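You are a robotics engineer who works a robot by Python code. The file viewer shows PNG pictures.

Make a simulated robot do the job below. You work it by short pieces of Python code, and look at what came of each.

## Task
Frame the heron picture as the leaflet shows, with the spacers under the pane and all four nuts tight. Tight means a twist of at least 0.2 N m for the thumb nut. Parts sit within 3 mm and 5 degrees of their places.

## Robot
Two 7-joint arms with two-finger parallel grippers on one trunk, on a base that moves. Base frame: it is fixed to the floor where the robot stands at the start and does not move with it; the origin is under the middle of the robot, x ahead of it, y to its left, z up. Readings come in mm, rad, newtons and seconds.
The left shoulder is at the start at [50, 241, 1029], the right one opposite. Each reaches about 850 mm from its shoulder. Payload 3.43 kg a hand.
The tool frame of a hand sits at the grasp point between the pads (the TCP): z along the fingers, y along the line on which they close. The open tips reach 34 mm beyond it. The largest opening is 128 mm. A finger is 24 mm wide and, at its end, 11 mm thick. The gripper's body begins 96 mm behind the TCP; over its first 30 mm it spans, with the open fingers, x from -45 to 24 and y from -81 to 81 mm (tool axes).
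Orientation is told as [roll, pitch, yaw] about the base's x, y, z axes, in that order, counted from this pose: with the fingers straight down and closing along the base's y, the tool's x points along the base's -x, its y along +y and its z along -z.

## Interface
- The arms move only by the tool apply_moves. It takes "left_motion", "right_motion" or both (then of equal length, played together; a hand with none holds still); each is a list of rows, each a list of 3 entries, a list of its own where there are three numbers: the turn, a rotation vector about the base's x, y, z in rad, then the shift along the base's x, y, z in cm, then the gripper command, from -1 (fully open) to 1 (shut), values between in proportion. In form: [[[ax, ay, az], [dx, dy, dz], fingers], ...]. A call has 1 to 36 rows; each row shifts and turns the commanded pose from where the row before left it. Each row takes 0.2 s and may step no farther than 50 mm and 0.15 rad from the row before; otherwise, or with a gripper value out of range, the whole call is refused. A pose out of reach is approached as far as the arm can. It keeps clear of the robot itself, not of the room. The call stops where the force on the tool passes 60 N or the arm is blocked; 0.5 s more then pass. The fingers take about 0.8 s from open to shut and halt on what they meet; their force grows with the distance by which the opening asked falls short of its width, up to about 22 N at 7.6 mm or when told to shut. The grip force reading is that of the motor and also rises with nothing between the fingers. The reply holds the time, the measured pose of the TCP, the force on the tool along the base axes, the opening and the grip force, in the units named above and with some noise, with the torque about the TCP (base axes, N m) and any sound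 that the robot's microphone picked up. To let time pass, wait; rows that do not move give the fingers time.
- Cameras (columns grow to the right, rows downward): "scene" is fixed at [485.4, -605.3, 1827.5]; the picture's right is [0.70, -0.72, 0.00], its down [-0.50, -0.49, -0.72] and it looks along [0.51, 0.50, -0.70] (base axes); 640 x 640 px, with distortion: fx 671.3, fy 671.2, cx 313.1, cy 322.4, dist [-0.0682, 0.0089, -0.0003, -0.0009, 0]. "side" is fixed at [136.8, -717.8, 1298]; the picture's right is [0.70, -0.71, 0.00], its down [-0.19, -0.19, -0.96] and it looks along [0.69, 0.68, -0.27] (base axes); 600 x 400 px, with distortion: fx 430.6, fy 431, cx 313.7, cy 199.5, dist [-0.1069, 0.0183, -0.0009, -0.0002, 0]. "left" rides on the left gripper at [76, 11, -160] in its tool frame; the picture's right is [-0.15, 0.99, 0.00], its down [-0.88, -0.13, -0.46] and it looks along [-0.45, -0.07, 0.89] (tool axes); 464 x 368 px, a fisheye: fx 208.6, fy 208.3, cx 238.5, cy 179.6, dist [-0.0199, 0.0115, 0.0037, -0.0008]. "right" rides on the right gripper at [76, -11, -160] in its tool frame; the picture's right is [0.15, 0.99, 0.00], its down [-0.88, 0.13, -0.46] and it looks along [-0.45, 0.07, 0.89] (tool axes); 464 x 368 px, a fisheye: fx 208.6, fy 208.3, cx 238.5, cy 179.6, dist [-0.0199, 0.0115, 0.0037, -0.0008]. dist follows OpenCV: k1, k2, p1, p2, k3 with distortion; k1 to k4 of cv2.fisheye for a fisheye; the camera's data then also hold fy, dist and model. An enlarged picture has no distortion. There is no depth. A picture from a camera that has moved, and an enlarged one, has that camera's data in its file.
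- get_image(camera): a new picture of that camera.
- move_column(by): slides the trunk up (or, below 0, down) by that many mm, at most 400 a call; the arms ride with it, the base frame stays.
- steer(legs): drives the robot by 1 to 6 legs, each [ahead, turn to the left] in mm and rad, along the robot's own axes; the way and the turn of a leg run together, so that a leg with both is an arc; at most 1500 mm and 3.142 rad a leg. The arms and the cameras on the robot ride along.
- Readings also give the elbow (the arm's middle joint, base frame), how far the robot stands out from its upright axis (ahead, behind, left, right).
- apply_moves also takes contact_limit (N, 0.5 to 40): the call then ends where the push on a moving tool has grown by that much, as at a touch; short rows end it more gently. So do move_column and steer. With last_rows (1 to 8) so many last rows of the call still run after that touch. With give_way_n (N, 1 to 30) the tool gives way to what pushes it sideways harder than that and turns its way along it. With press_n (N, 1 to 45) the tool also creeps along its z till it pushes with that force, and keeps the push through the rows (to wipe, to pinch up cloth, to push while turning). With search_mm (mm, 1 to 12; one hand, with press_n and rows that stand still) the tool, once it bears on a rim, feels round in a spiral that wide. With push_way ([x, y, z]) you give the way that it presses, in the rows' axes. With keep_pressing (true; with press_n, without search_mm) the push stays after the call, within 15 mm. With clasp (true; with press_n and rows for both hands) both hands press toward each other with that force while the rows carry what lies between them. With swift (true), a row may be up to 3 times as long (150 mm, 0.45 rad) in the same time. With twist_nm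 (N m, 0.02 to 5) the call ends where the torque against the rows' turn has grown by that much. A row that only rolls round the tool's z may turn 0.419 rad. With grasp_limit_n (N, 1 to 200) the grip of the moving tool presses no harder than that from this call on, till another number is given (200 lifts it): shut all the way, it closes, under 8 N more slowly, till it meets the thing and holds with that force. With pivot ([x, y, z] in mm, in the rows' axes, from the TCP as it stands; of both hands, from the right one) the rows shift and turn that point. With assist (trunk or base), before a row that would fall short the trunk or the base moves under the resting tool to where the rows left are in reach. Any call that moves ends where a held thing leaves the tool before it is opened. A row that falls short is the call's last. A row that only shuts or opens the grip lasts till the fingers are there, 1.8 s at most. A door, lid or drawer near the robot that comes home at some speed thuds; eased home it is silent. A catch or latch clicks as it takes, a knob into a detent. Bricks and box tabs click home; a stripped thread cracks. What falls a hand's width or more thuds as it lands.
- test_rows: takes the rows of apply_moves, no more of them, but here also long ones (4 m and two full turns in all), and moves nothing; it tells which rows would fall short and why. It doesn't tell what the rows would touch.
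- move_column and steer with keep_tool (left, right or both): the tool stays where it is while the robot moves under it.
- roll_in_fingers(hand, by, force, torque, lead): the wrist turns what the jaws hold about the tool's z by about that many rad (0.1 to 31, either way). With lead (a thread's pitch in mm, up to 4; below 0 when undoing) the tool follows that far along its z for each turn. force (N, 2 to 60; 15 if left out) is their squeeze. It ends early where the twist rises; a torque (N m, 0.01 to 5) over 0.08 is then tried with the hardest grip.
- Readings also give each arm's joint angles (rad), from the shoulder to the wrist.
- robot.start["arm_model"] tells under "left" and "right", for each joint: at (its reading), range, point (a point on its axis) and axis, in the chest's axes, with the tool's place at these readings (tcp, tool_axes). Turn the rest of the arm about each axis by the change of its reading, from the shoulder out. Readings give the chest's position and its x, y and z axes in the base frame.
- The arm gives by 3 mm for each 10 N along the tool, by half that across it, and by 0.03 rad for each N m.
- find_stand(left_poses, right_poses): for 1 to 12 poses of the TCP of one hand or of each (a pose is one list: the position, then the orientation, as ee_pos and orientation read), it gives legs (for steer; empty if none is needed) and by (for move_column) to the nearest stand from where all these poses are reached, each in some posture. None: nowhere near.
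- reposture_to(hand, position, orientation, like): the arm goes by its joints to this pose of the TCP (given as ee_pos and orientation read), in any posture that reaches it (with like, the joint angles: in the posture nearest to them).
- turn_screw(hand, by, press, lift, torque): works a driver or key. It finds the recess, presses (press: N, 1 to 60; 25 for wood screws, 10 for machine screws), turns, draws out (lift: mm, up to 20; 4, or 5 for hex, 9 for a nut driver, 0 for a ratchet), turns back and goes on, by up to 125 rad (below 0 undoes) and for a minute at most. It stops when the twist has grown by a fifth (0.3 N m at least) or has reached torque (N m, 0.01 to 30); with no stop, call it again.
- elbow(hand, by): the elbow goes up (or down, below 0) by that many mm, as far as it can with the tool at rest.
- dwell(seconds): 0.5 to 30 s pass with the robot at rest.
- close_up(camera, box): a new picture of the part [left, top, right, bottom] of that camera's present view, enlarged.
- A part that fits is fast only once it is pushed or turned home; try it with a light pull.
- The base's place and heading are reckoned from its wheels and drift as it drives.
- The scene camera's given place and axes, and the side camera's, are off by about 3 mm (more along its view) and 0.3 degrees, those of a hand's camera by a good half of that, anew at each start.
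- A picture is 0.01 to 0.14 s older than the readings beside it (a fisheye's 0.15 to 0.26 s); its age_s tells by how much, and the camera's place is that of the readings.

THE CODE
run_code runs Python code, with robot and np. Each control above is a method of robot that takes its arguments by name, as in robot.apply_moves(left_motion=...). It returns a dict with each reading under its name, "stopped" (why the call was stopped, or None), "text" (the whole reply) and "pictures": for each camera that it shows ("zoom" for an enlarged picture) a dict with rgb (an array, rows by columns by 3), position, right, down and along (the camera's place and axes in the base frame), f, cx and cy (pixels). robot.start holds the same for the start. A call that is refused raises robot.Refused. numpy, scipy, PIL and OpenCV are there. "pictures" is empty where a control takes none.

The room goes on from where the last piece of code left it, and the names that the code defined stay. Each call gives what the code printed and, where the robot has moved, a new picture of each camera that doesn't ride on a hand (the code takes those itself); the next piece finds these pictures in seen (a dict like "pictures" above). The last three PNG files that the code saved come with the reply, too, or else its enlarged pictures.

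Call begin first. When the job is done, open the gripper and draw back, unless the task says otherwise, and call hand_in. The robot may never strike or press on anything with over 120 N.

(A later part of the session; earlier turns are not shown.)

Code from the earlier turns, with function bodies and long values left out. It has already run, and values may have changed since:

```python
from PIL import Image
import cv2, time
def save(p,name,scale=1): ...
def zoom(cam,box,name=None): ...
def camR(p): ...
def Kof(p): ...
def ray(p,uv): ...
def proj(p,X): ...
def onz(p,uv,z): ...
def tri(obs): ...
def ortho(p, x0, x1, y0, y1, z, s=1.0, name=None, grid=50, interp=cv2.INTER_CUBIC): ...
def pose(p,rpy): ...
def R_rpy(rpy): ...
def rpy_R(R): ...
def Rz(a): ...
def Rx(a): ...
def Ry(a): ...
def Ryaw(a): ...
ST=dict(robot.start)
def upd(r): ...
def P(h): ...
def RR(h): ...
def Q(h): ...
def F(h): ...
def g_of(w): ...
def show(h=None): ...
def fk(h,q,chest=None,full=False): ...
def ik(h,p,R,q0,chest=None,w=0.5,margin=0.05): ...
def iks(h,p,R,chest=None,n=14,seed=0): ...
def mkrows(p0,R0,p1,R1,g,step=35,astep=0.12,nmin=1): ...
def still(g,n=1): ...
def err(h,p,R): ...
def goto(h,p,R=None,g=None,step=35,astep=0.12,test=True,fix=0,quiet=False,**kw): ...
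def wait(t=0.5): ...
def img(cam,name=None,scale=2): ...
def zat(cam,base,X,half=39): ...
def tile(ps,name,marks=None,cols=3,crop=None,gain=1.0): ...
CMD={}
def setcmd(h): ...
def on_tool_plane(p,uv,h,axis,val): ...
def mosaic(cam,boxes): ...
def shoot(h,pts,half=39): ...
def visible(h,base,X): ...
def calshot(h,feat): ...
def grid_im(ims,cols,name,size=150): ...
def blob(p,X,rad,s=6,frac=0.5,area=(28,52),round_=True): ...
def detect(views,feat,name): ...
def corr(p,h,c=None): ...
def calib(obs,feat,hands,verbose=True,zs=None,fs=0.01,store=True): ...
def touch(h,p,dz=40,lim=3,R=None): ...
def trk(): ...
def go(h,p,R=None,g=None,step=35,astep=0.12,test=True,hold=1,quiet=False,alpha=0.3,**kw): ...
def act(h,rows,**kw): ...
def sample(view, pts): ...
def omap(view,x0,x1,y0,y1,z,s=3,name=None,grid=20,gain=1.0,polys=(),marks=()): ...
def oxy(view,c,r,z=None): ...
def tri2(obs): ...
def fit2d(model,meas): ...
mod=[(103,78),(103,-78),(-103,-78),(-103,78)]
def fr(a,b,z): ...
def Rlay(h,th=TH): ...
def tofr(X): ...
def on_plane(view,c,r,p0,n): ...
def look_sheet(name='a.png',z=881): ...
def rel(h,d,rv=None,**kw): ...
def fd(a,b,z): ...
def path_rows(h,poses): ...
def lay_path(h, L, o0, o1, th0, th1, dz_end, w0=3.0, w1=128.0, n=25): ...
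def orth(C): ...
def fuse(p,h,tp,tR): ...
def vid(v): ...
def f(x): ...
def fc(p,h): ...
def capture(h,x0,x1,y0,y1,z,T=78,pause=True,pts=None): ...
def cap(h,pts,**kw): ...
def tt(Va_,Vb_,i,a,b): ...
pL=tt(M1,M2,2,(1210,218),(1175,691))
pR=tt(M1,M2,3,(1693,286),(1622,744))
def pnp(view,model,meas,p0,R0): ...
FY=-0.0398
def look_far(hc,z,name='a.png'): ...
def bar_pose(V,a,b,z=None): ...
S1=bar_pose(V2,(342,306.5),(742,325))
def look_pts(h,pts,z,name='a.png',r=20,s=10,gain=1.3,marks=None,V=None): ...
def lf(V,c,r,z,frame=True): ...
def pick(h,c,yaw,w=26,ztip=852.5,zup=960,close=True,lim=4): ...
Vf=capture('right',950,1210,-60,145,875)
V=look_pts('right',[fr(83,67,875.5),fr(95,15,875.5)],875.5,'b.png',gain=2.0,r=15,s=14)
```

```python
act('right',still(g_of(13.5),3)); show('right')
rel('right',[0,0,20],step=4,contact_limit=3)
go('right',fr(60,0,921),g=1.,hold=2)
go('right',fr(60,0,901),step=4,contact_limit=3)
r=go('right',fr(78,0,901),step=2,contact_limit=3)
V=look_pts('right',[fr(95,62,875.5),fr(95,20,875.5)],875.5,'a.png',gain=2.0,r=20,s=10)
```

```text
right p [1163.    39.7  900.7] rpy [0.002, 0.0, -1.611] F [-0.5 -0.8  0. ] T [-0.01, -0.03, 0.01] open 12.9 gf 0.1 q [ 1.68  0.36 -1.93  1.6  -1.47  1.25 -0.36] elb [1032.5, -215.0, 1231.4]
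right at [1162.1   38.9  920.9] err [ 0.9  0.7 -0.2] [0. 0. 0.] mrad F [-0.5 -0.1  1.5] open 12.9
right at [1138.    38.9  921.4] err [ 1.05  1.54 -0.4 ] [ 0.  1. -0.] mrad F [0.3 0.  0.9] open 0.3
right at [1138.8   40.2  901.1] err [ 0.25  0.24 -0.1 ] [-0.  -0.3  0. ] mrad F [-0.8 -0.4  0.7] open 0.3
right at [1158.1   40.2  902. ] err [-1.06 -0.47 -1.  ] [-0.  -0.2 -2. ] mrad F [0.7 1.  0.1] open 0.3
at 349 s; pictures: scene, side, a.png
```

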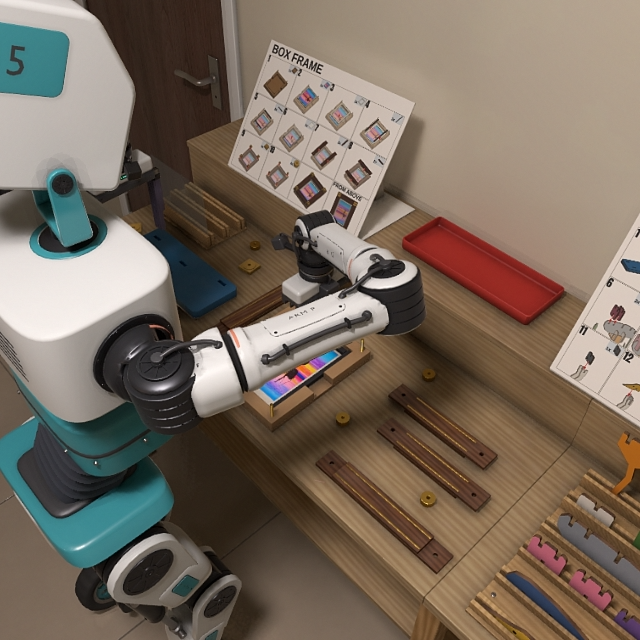

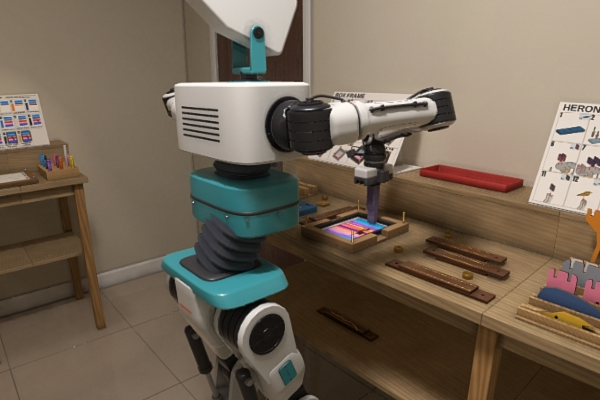

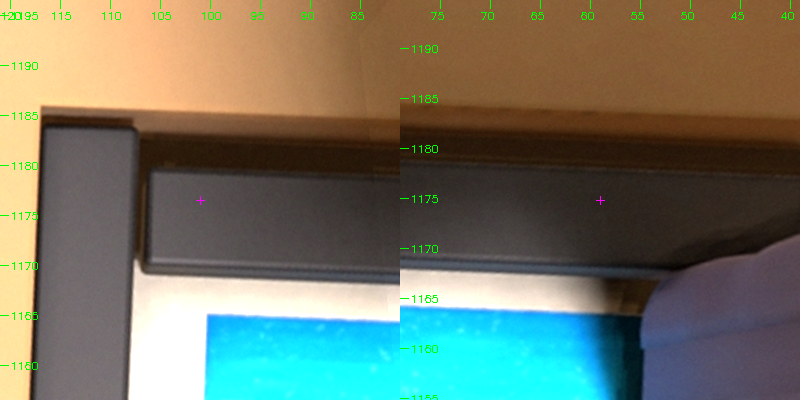

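```python
r=rel('right',fd(4.9,0,0),step=0.8,contact_limit=2.5)
V=look_pts('right',[fr(95,62,875.5),fr(95,20,875.5)],875.5,'a.png',gain=2.0,r=20,s=10)
rel('right',fd(-4,0,1),step=2); rel('right',[0,0,70],g=-1)
go('right',[1100,-180,1030],Ryaw(-np.pi/2),quiet=True)
go('left',[1020,500,1000],Ryaw(np.pi/2))
V3=capture('left',960,1020,300,540,860); omap(V3,930,1080,280,560,860,4,'b.png');
```

```text
right at [1162.4   40.5  902.6] err [-0.15 -0.83 -1.3 ] [-0.1 -2.1  0.6] mrad F [ 0.3 -0.7 -0.8] open 0.3
right at [1158.3   40.5  902.5] err [-0.04 -0.67 -0.2 ] [-0.  -0.1  0.6] mrad F [ 0.5 -0.3  0.3] open 0.3
right at [1158.2   40.9  974.5] err [ 0.06 -1.07 -2.2 ] [-0.  -1.1  0.6] mrad F [-0.6  0.4 -0.3] open 108.2
left at [1021.   502.2  997. ] err [-1.  -2.2  3. ] [-3.  -0.  -3.2] mrad F [-0.7  0.8 -1.3] open 128.2
at 358 s; pictures: scene, side, a.png, b.png
```

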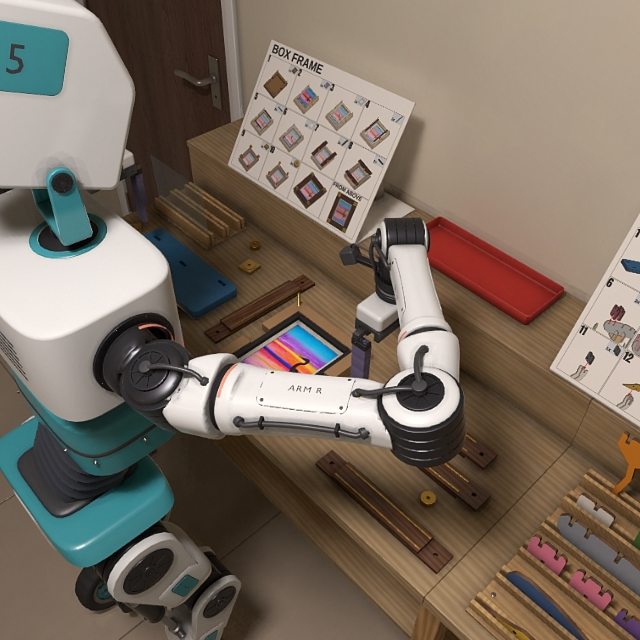

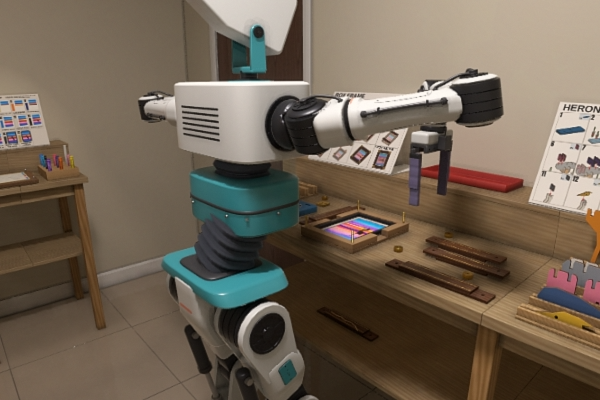

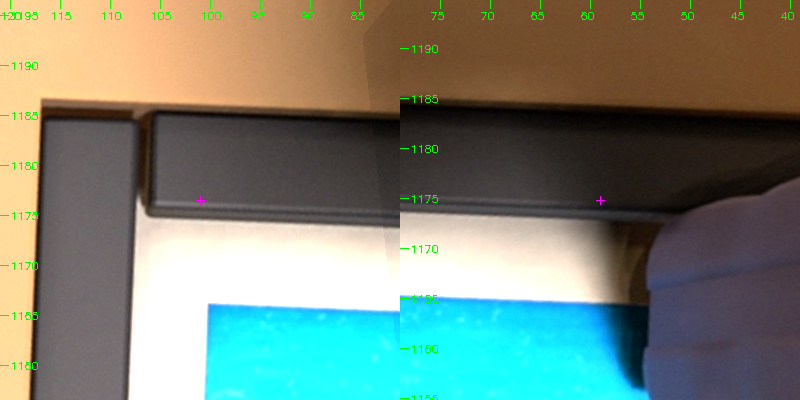

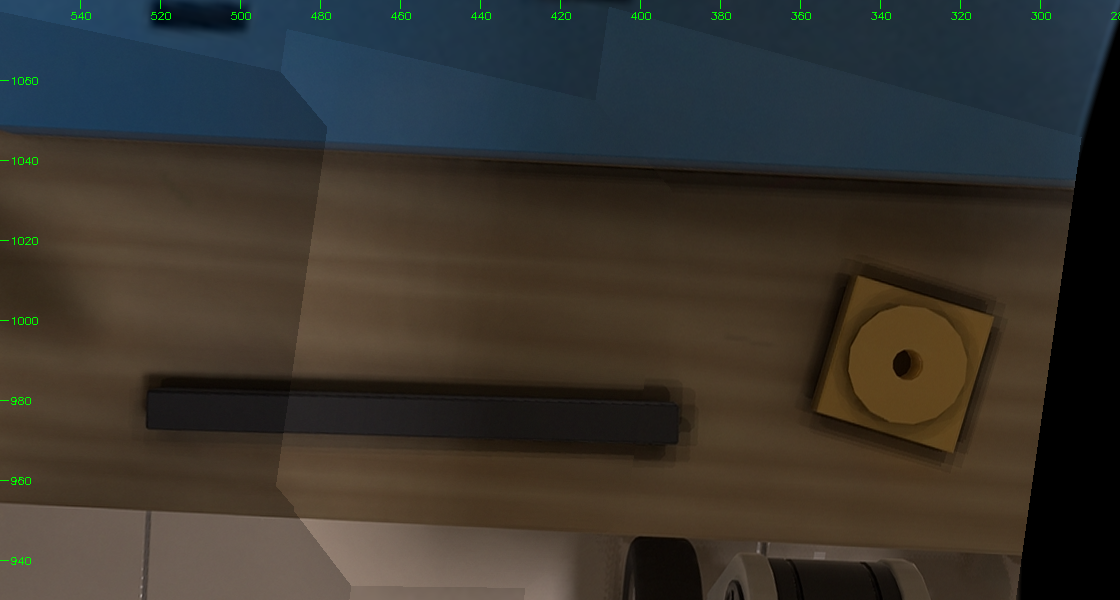

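```python
S2=bar_pose(V3,(147,409),(679,423));print(S2)
pick('left',S2[0],S2[1],w=24); show('left')
rel('left',[0,0,30],step=8); rel('left',[20,-20,60])
go('left',fr(-83,0,975),Ryaw(np.pi/2+FY))
go('left',fr(-83,0,914),step=12,contact_limit=3)
V=look_pts('left',[fr(-83,-67,875.5),fr(-95,-15,875.5)],875.5,gain=2.5,r=15,s=14); print(V['base']['position']);save(V['base'],'b.png',2)
```

```text
(array([976.  , 456.75, 860.  ]), np.float64(1.5444866095419745), np.float64(133.0460446612375))
left at [977.2 456.4 887.1] err [-1.2   0.35 -0.6 ] [ 0.9 -2.  -1.5] mrad F [-0.7  0.   0.2] open 24.0
grip 8.8 21.6 [0.1 1.  0.9] [977.2 456.4 887.1]
left p [977.2 456.4 887.1] rpy [0.002, 0.001, 1.546] F [0.1 1.  0.9] T [0.02, 0.03, 0.04] open 8.8 gf 21.6 q [ 1.3   1.58 -1.67  2.44 -1.85  1.33 -0.67] elb [785.2, 677.0, 1200.6]
left at [975.4 456.3 916.2] err [0.96 0.34 0.48] [ 2.7  0.5 -1.1] mrad F [ 0.   0.2 -0.2] open 8.8
left at [995.8 436.2 978.4] err [ 0.56  0.44 -1.72] [ 2.7 -1.5 -1.1] mrad F [-0.4  0.4  0.3] open 8.8
left at [995.4  47.  974.4] err [ 0.77 -0.87  0.6 ] [0. 0. 2.] mrad F [ 0.   1.  -0.3] open 8.8
left at [997.1  47.6 915.7] err [-0.93 -1.47 -1.7 ] [0.  0.  1.4] mrad F [0.5 0.1 0.1] open 8.8
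[ 980.75  -29.21 1074.24]
at 374 s; pictures: scene, side, a.png, b.png
```

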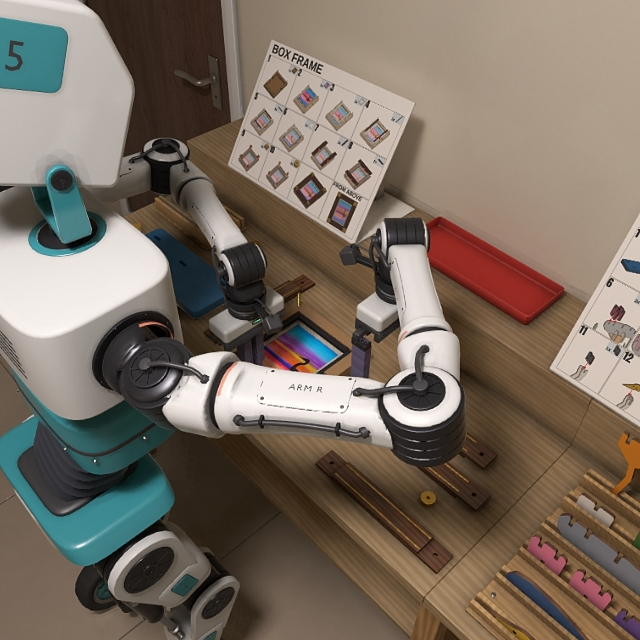

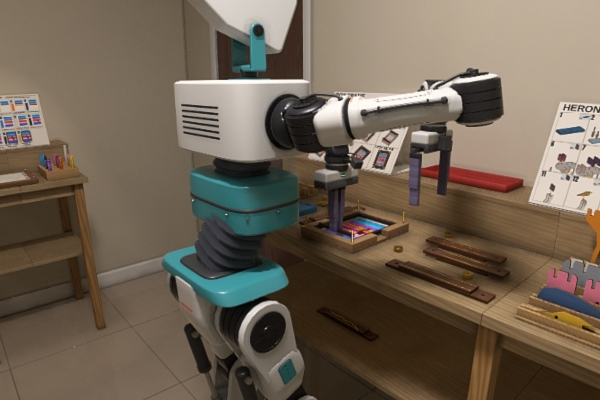

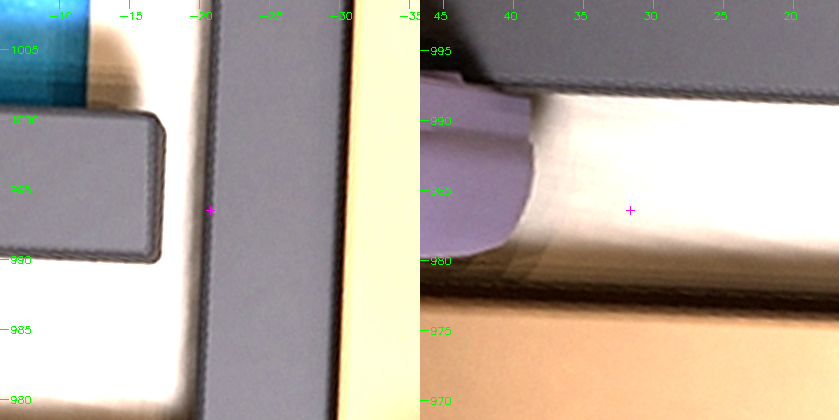

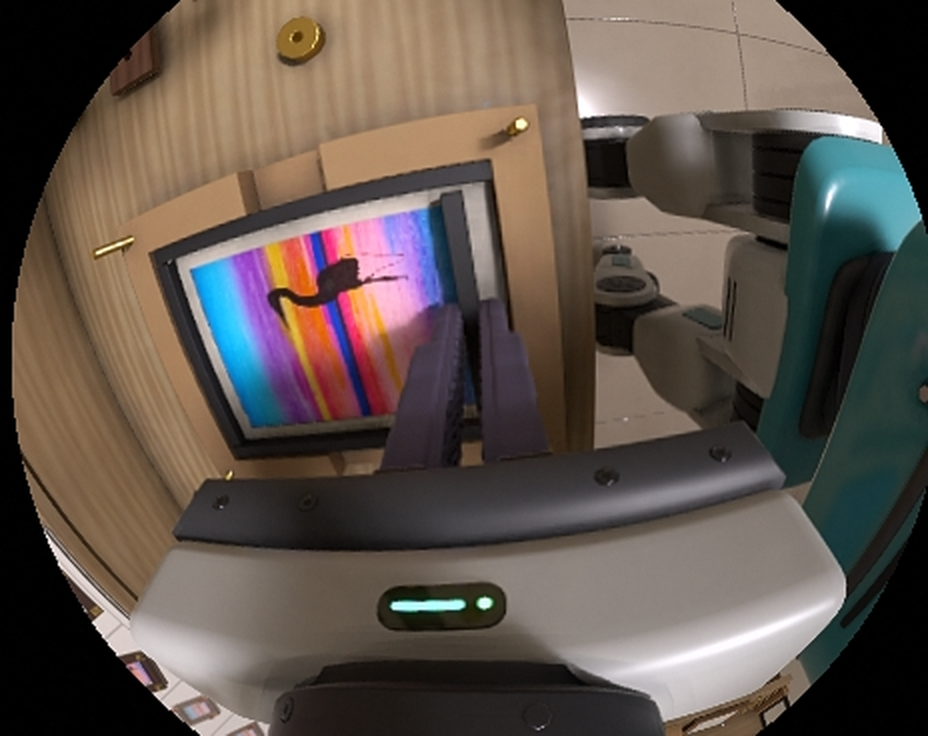

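```python
rel('left',fd(0,-1.7,-1.0),step=2)
V=look_pts('left',[fr(-83,-67,875.5)],875.5,gain=1.5,r=15,s=14)
r=rel('left',fd(0,0,-16),step=1.2,contact_limit=3); show('left'); print(tofr(P('left')),ST['chest position'])
V=look_pts('left',[fr(-83,-67,875.5),fr(-95,-15,875.5)],875.5,'b.png',gain=1.5,r=15,s=14)
```

```text
left at [996.6  44.4 914.2] err [-0.22  0.47 -0.69] [0. 0. 1.] mrad F [ 0.7 -0.1  0. ] open 8.8
STOPPED: stopped in row 11 (left hand): the force on the tool changed by as much as was asked; the commanded pose now l
left at [996.1  44.8 902.1] err [ 0.28  0.07 -4.59] [0. 0. 1.] mrad F [ 0.1 -0.6  0.4] open 8.8
left p [996.1  44.8 902.1] rpy [0.0, 0.0, 1.529] F [ 0.1 -0.6  0.4] T [0.07, 0.0, 0.0] open 8.8 gf 21.7 q [ 1.46 -0.   -1.7   1.82 -1.71  1.48  0.26] elb [1068.7, 334.2, 1169.4]
[-83.01  -1.34 902.1 ] [700.9, 129.5, 1206.9]
at 379 s; pictures: scene, side, a.png, b.png
```

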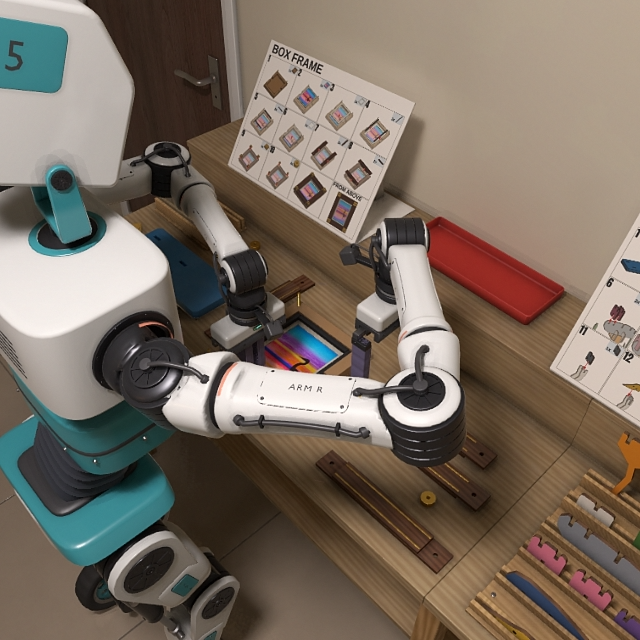

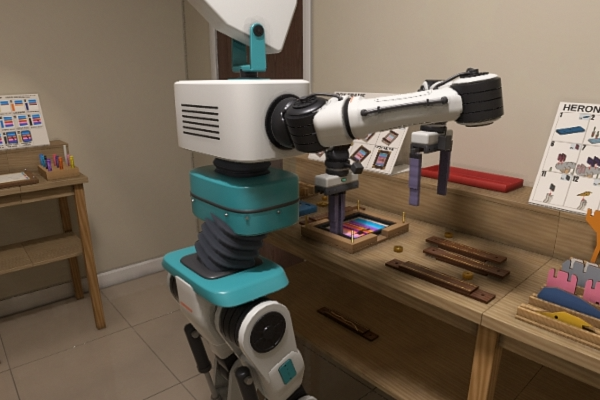

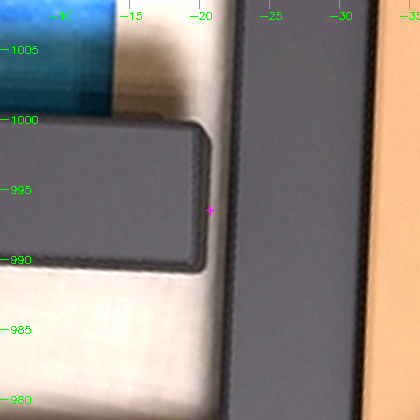

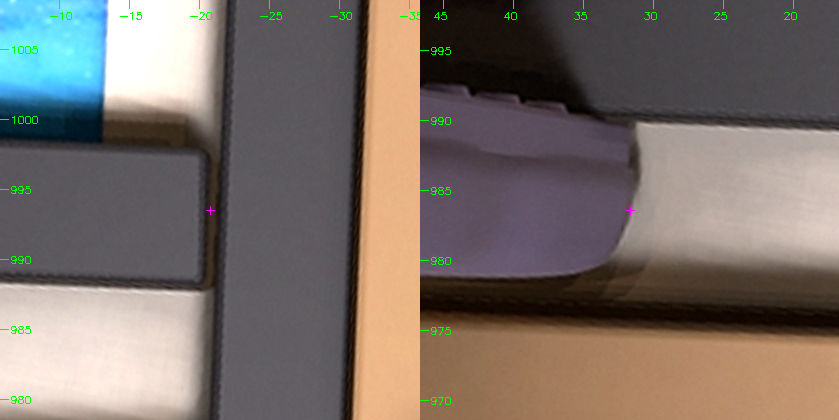

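```python
act('left',still(g_of(13.5),3)); show('left')
rel('left',[0,0,20],step=4,contact_limit=3)
go('left',fr(-60,-1,921),g=1.,hold=2)
go('left',fr(-60,-1,901.5),step=4,contact_limit=3)
r=go('left',fr(-79,-1,901.5),step=2,contact_limit=3)
V=look_pts('left',[fr(-95,-62,875.5),fr(-95,-20,875.5)],875.5,'a.png',gain=1.5,r=20,s=10); print(V['base']['position'])
```

```text
left p [996.1  44.9 902. ] rpy [0.0, 0.0, 1.529] F [-0.6  0.4  0.4] T [0.0, 0.0, -0.01] open 12.9 gf 0.0 q [ 1.46 -0.   -1.7   1.82 -1.71  1.48  0.26] elb [1066.8, 338.2, 1172.3]
left at [995.4  43.2 922.1] err [0.7 1.6 0. ] [0. 0. 0.] mrad F [0.3 0.2 0.3] open 12.9
left at [1019.2   44.9  921.7] err [-0.09 -0.68 -0.7 ] [-0. -1. -0.] mrad F [-0.1  0.3 -0.3] open 0.0
left at [1019.3   44.5  902.6] err [-0.19 -0.28 -1.1 ] [0.  0.3 0. ] mrad F [-0.3 -0.2 -0.1] open 0.0
left at [1000.7   44.5  902.2] err [-0.58  0.48 -0.7 ] [0.  0.2 0. ] mrad F [ 0.2 -0.5  0.3] open 0.0
[ 984.    -32.36 1061.64]
at 387 s; pictures: scene, side, a.png
```

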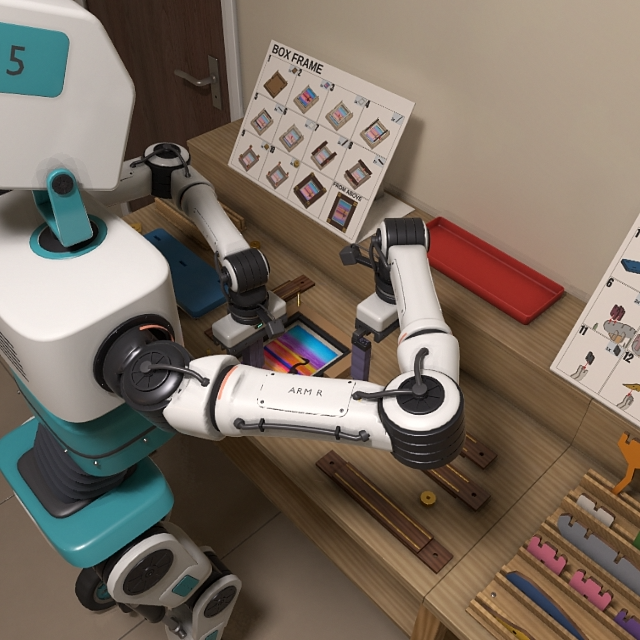

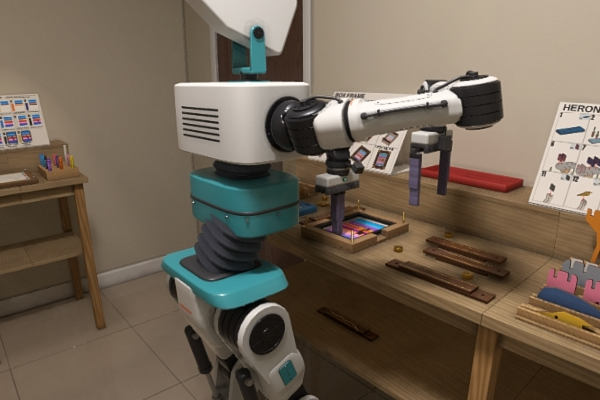

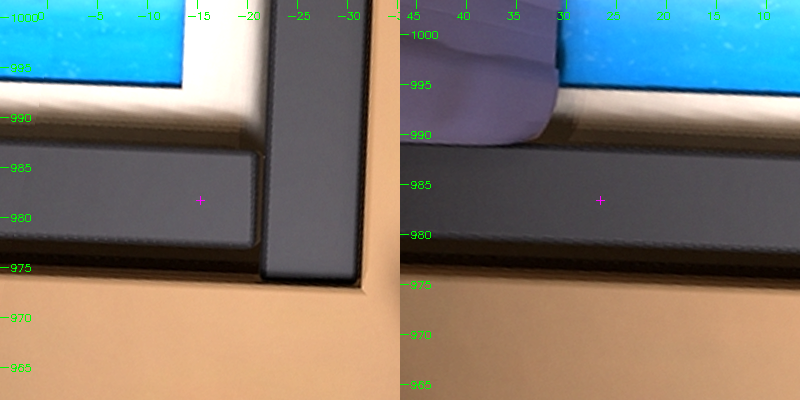

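```python
r=rel('left',fd(-3.0,0,0),step=0.8,contact_limit=2.5)
rel('left',fd(4,0,1),step=2); rel('left',[0,0,70],g=-1)
go('left',[1090,110,1020],Ryaw(np.pi/2))
Vf=capture('left',950,1210,-60,145,875); omap(Vf,945,1220,-75,160,875.5,4,'a.png',gain=1.2);
```

```text
left at [996.9  44.7 903.4] err [ 0.4   0.25 -1.69] [0.  0.1 0. ] mrad F [-0.1  0.7  0.7] open 0.0
left at [1001.6   45.4  902.8] err [-0.3  -0.61 -0.09] [0.  0.1 0. ] mrad F [ 0.5 -0.5  0. ] open 0.0
left at [1003.1   43.9  973.1] err [-1.8   0.89 -0.39] [ 2.  -0.9  0. ] mrad F [-0.4 -0.2 -0.3] open 121.8
left at [1090.2  109.  1020. ] err [-0.2  1.   0. ] [ 0.  -3.  -4.2] mrad F [-0.1 -0.9 -0.1] open 127.9
at 392 s; pictures: scene, side, a.png
```

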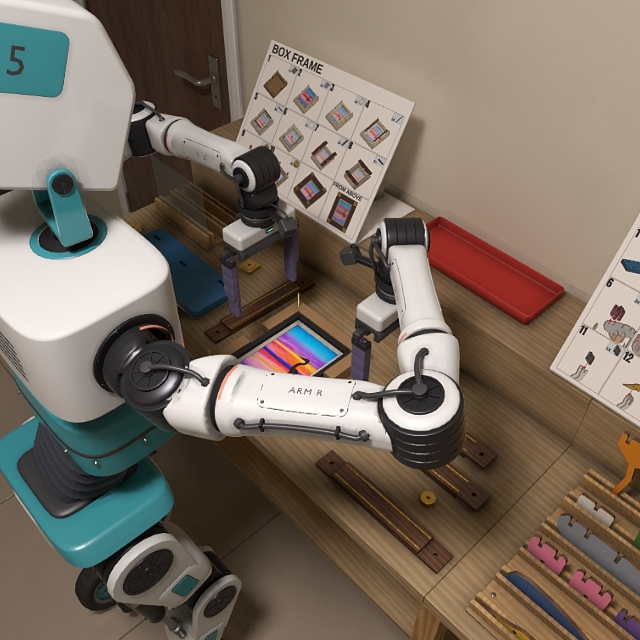

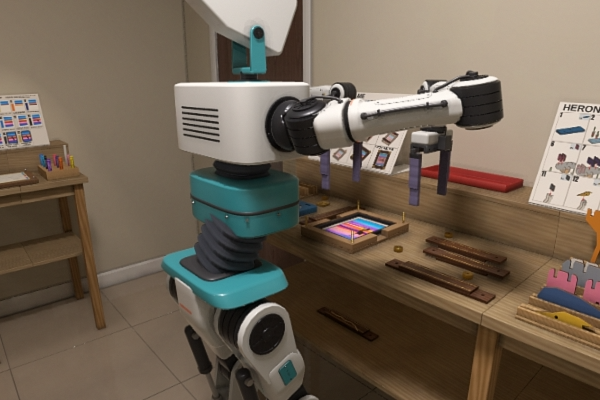

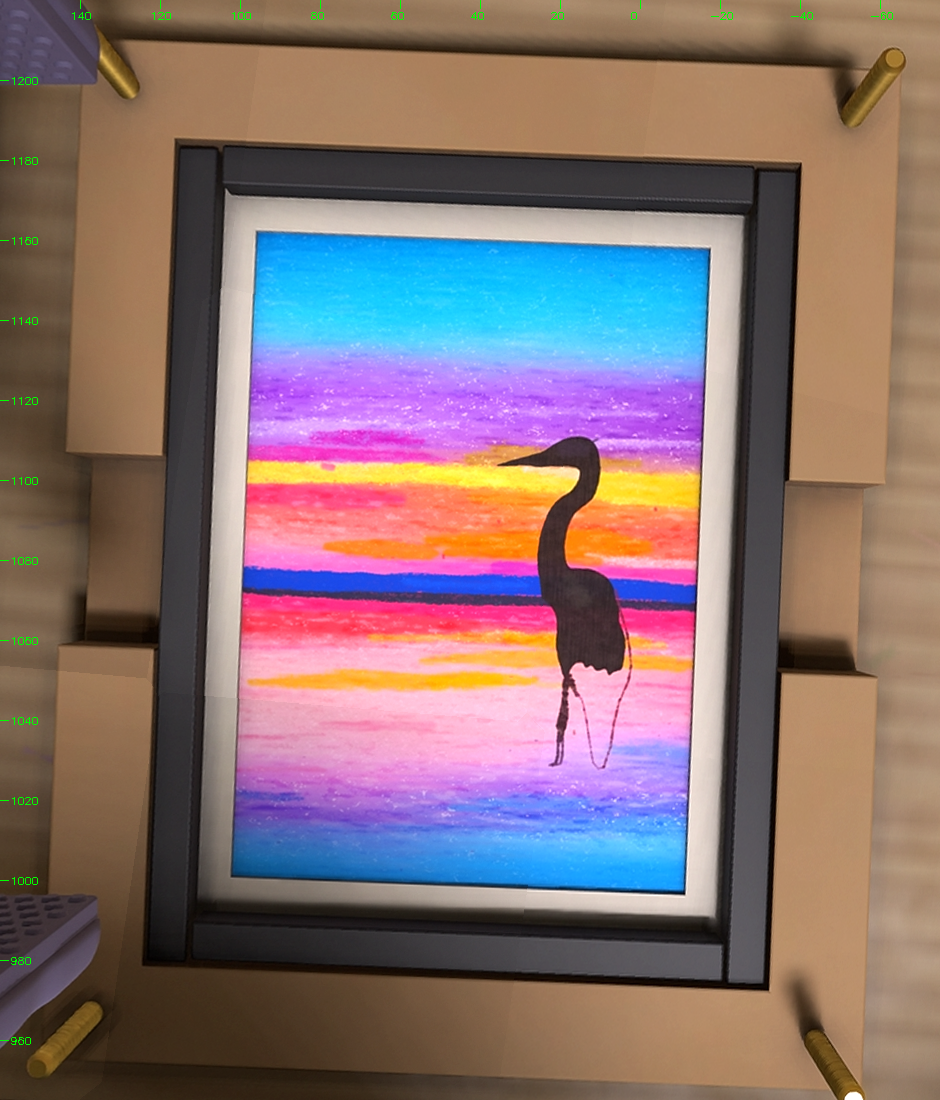

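```python
print(fit2d(mod,[oxy(Vf,*q,878) for q in [(176,139),(801,163),(769,990),(142,965)]]))
d=pL[0]-pR[0];RY=np.arctan2(d[1],d[0])-np.pi/2;mid=(pL[0]+pR[0])/2;print(RY,mid)
Rg=Ryaw(np.pi/2+RY)
go('left',[1120,400,1100],Rg,quiet=True)
go('left',[mid[0],mid[1],1075],Rg,g=g_of(28),hold=3)
go('left',[mid[0],mid[1],1052],Rg,step=8,contact_limit=3,alpha=0.5)
V=cap('left',[pR[0],pL[0],P('left')+[0,0,-35]]); tile(V['tiles'],'a.png',[pR[0],pL[0],mid],gain=1.5)
```

```text
(array([1078.93,   41.91]), np.float64(-0.03961869581440816), np.float64(0.9955834492386096), array([[-0.58, -0.47],
       [-0.35,  0.45],
       [ 0.45,  0.22],
       [ 0.47, -0.2 ]]))
-0.04939525266469569 [1218.13  548.01 1008.49]
left at [1218.9  547.7 1076.1] err [-0.77  0.31 -1.1 ] [2.1 2.9 0.4] mrad F [ 0.5  0.4 -0.1] open 27.5
left at [1218.6  548.7 1054.2] err [-0.47 -0.69 -2.2 ] [0.1 3.  0.4] mrad F [ 0.9  0.2 -0.5] open 27.5
at 399 s; pictures: scene, side, a.png
```

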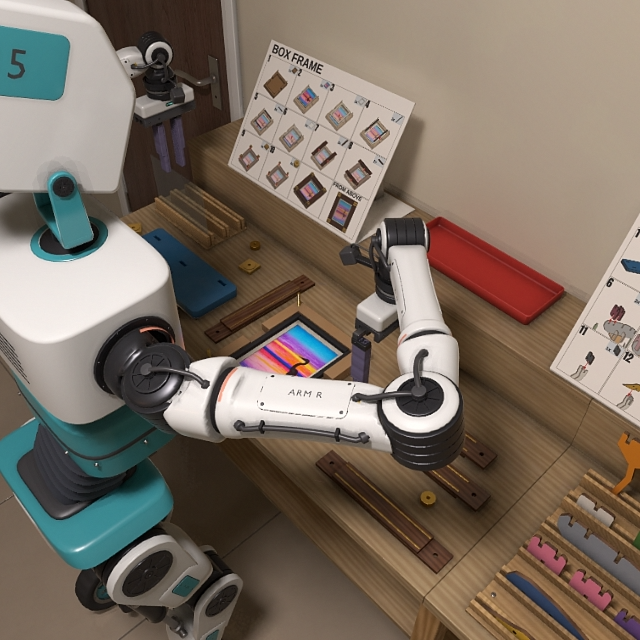

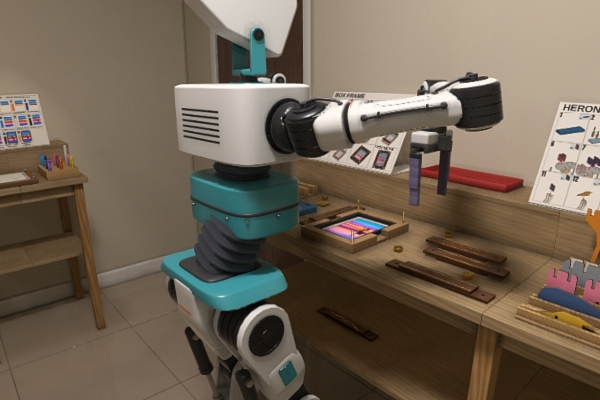

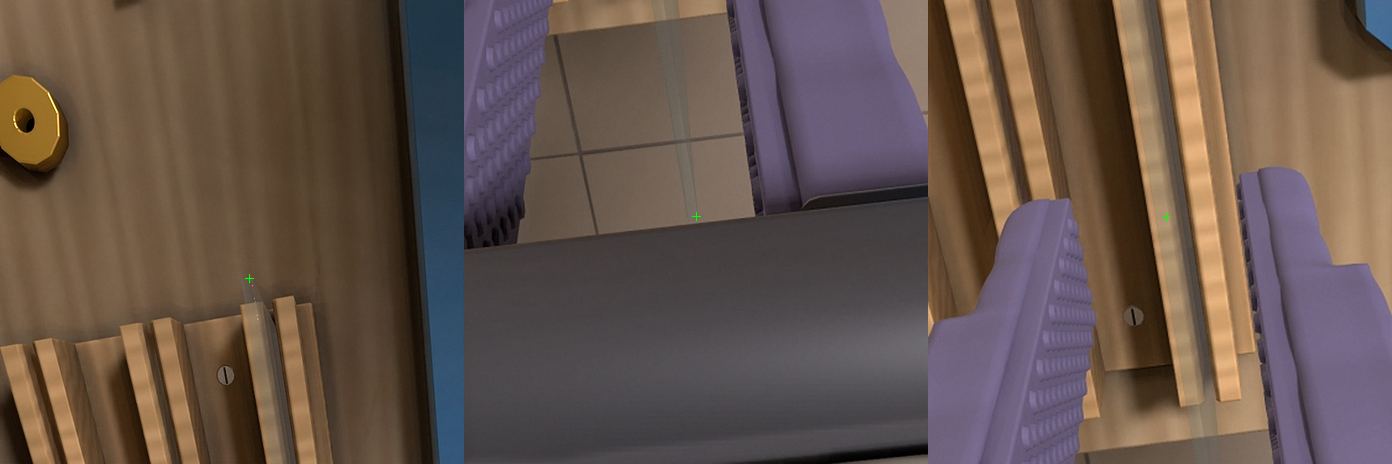

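```python
go('left',[mid[0]+0.8,mid[1],1023],Rg,step=8,contact_limit=3)
wait(2); f0=F('left')
act('left',still(g_of(12))+still(1.,4)); show('left'); pane_grip=(P('left'),CMD['left'])
rel('left',[0,0,45],step=10,contact_limit=8)
go('left',[mid[0],mid[1],1120],step=25); wait(2); show('left'); print(F('left')-f0)
go('left',[1150,480,1150],step=25)
zoom('scene',[110,40,240,200],'a.png');
```

```text
left at [1218.4  548.5 1023.1] err [ 0.53 -0.49 -0.1 ] [-1.   0.1  1.4] mrad F [ 0.2  0.8 -0.4] open 27.5
left p [1218.9  548.5 1023.3] rpy [-0.008, 0.0, 1.52] F [ 1.2  0.3 -0.3] T [-0.03, -0.18, -0.01] open 1.8 gf 22.2 q [ 1.67  1.09 -1.52  1.39 -1.55  1.71 -1.28] elb [930.8, 626.1, 1215.3]
left at [1219.7  549.4 1069.6] err [-0.93 -1.25 -1.57] [ 2.2 -2.1  1. ] mrad F [-0.1  0.3 -0.7] open 1.7
left at [1216.6  548.9 1119.6] err [ 1.53 -0.89  0.4 ] [ 2.2 -2.1  1. ] mrad F [-0.4 -0.3 -0.1] open 1.7
left p [1216.7  548.9 1119.2] rpy [0.004, 0.0, 1.52] F [-0.1  0.3 -0.8] T [-0.03, -0.01, -0.04] open 1.7 gf 22.3 q [ 1.83  1.01 -1.45  1.26 -1.54  1.94 -1.32] elb [943.7, 613.3, 1251.3]
[ 0.2  0.  -0.8]
left at [1150.   479.6 1150.6] err [ 0.   0.4 -0.6] [ 1.4 -3.5  0.7] mrad F [-0.9  1.2 -2. ] open 1.7
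at 411 s; pictures: scene, side, a.png
```

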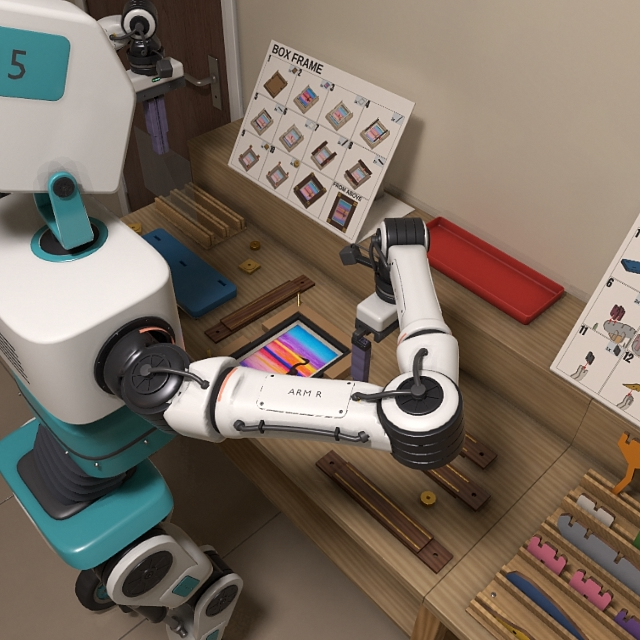

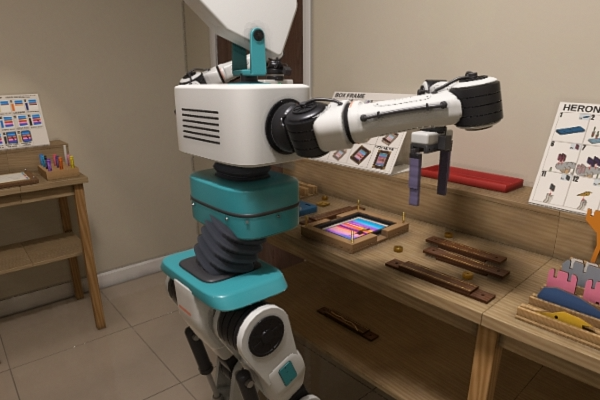

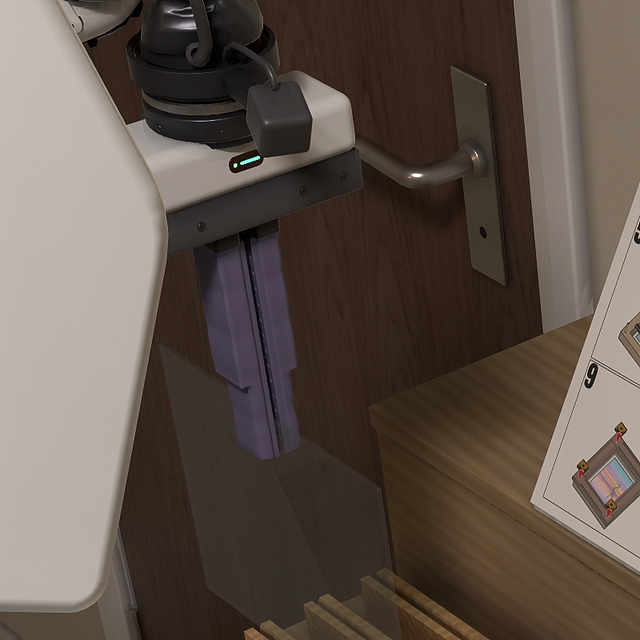

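```python
go('left',[1100,380,1160],Ryaw(np.pi*0.8),step=25,astep=0.1)
go('left',fr(0,220,1090),Rlay('left',np.radians(50)),step=25,astep=0.1)
go('left',fr(0,83,975),Rlay('left'),step=20,astep=0.08)
go('left',fr(0,83,952),Rlay('left'),step=5,contact_limit=3); show('left')
go('right',[1150,-45,1030],Ryaw(-0.1))
Vc=capture('right',960,1200,-50,150,900)
im=omap(Vc,935,1235,-85,205,885,3.5,'a.png',gain=1.3);
```

```text
left at [1101.3  379.5 1159.6] err [-1.3  0.5  0.4] [-0.6 -0.8  1.3] mrad F [-0.2 -0.1 -1. ] open 1.7
left at [1087.6  262.6 1090.1] err [ 0.25  0.06 -0.1 ] [ 0.6 -8.  -7.2] mrad F [-0.4  0.1 -1.2] open 1.7
left at [1082.3  126.   972.3] err [ 0.1  -0.23  2.7 ] [-3.8  1.1 -5.2] mrad F [-0.5  0.  -0.6] open 1.7
left at [1081.1  125.8  954.1] err [ 1.3  -0.03 -2.1 ] [ 0.1 -3.  -3.2] mrad F [ 0.9  0.3 -1.8] open 1.7
left p [1081.1  125.8  954.1] rpy [1.187, -0.003, 3.105] F [ 0.9  0.3 -1.8] T [0.07, 0.0, -0.01] open 1.7 gf 22.1 q [ 1.19  0.95 -1.64  1.99 -0.74  0.46  0.23] elb [951.9, 600.7, 1122.2]
right at [1150.1  -45.1 1028.8] err [-0.1  0.1  1.2] [ 1.7 -3.2 -4. ] mrad F [-0.3  0.  -0.2] open 128.0
at 424 s; pictures: scene, side, a.png
```

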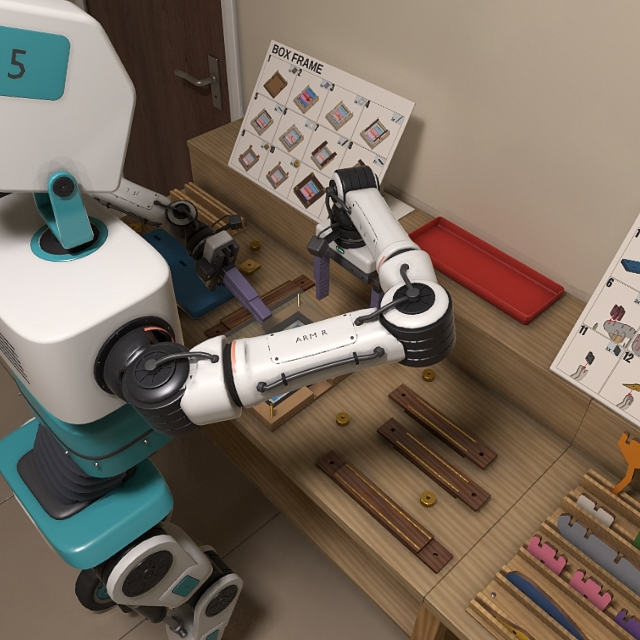

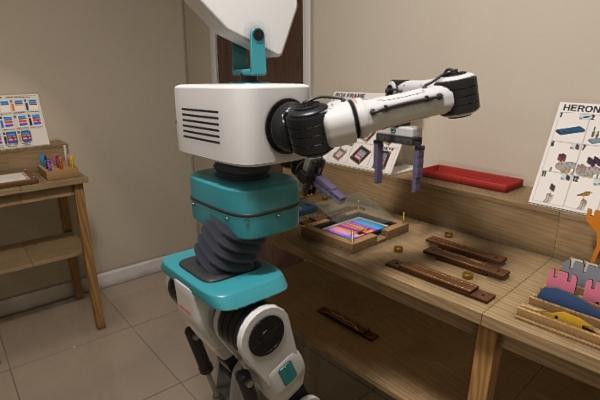

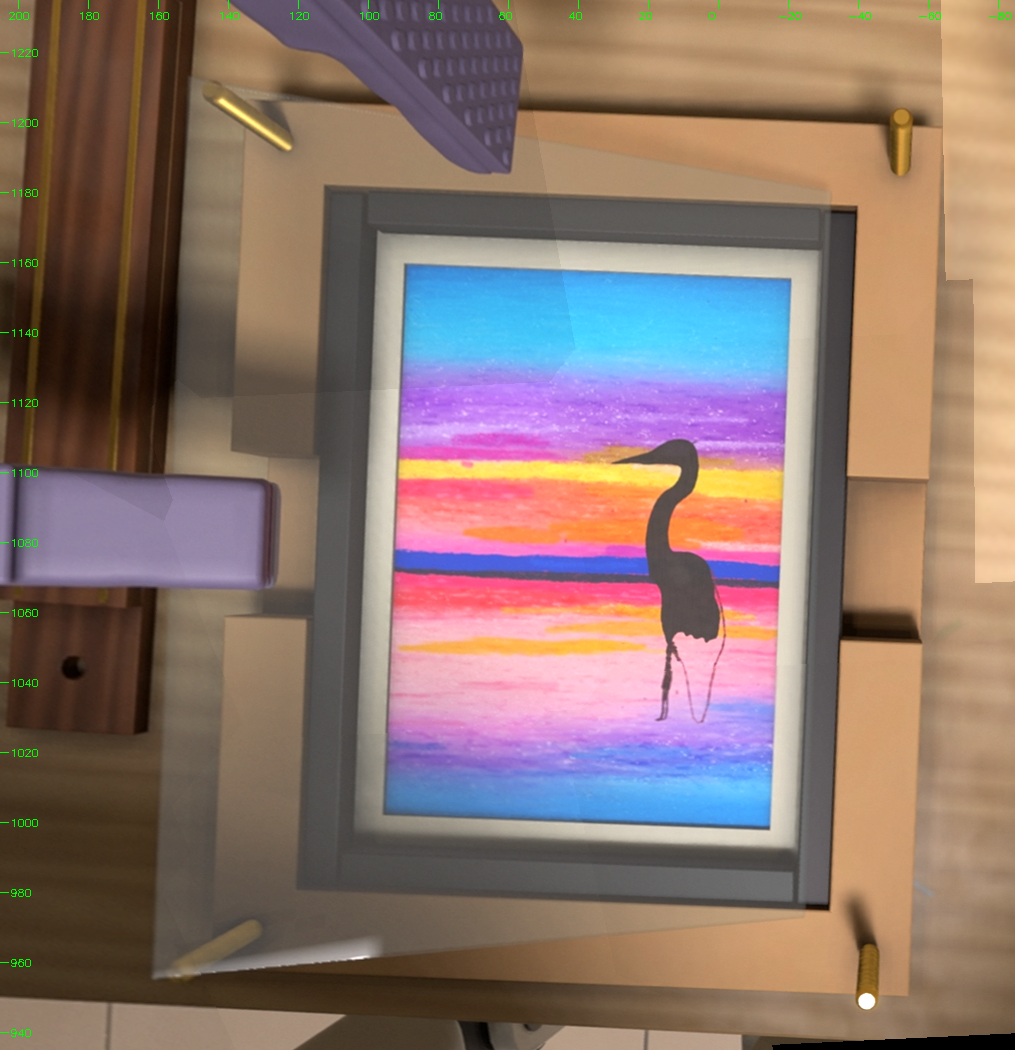

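```python
pl,Rl=CMD['left']
X,x_,e=pnp(Vc,[(102,1.5,14),(102,1.5,168),(-102,1.5,168),(-102,1.5,14)],[oxy(Vc,*q) for q in [(190,76),(831,190),(805,917),(152,979)]],pl,Rl)
print(np.array([tofr(q) for q in X]),x_[:3],Rl.T@x_[3:]*1000,e)
print([tofr(oxy(Vc,*q,878)) for q in [(857,206),(830,910),(325,185),(298,889)]],[tofr(oxy(Vc,*q,912.5)) for q in [(902,117),(867,1001)]],tofr(pl))
```

```text
[[ 102.61   70.95  947.61]
 [ 102.8   -71.56  889.25]
 [-101.19  -72.6   891.15]
 [-101.37   69.91  949.5 ]] [ 1.02  0.92 -0.16] [ 4.73  0.67 -9.32] 0.22639621733237902
[array([102.62, -78.44, 878.  ]), array([-103.32,  -78.75,  878.  ]), array([102.56,  77.19, 878.  ]), array([-103.37,   76.88,  878.  ])] [array([114.55, -90.77, 912.5 ]), array([-115.29,  -90.83,  912.5 ])] [ -0.39  82.99 952.63]
at 424 s; pictures: none, as the robot has not moved
```

```python
rel('left',fd(-0.6,-2,-7.5),rv=-Rl[:,1]*0.0035,step=2,contact_limit=3)
def stretch(name):
    im=np.array(Image.open(name)).astype(float); 
    ch=(im[...,2]+5)/(im[...,0]+5); ch=cv2.GaussianBlur(ch.astype(np.float32),(0,0),1.2); lo,hi=0.45,0.85
    g=np.clip((ch-lo)/(hi-lo),0,1)*255
    Image.fromarray(np.vstack([im,np.dstack([g]*3)]).astype(np.uint8)).save(name)
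V=look_pts('right',[fr(101,-76,878),fr(-101,-76,878)],878,gain=1.0,r=15,s=14,marks=[]); stretch('a.png'); print(V['base']['position'])
```

```text
left at [1082.6  123.5  945.2] err [-1.27  0.3  -0.07] [-2.  -1.7  4.5] mrad F [-0.1 -0.7 -1. ] open 1.7
[1073.59  -49.55 1188.25]
at 426 s; pictures: scene, side, a.png
```

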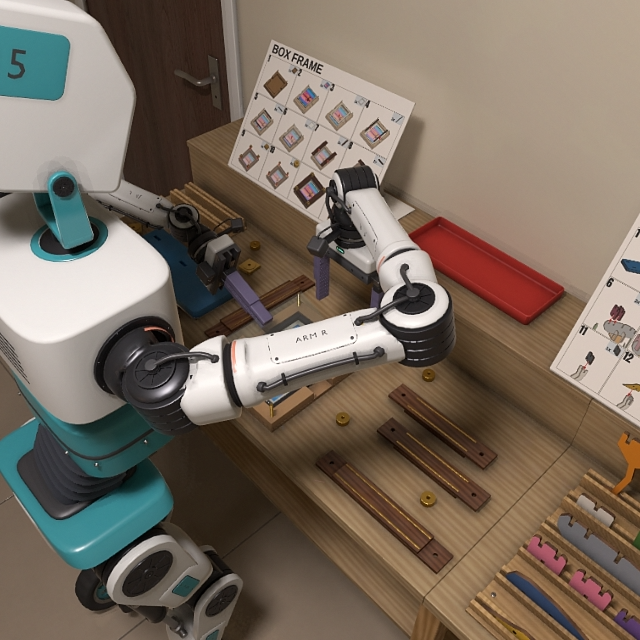

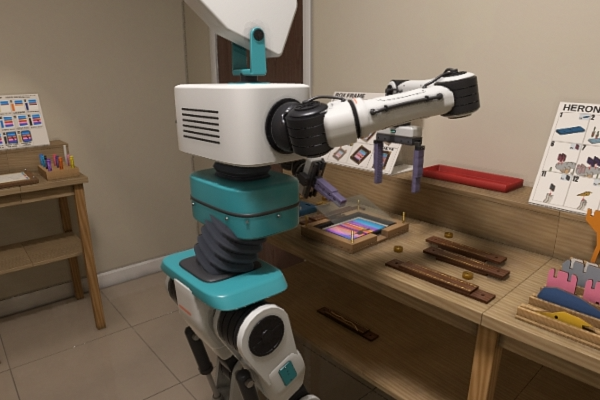

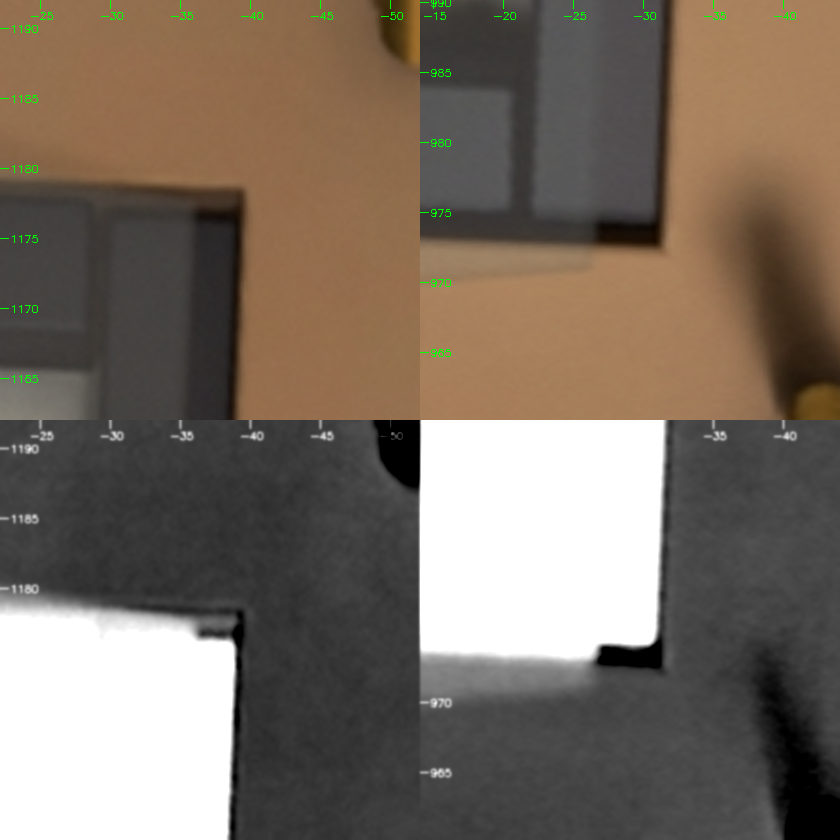

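```python
rel('left',fd(0.1,-0.3,-0.5),rv=[0,0,0.0055],step=2)
V=look_pts('right',[fr(101,-76,878),fr(-101,-76,878)],878,gain=1.0,r=15,s=14,marks=[]); stretch('a.png')
```

```text
left at [1082.2  123.7  944.8] err [-0.78 -0.2  -0.17] [ 3.3  4.1 -1. ] mrad F [-0.8  0.1 -1.3] open 1.7
at 427 s; pictures: scene, side, a.png
```

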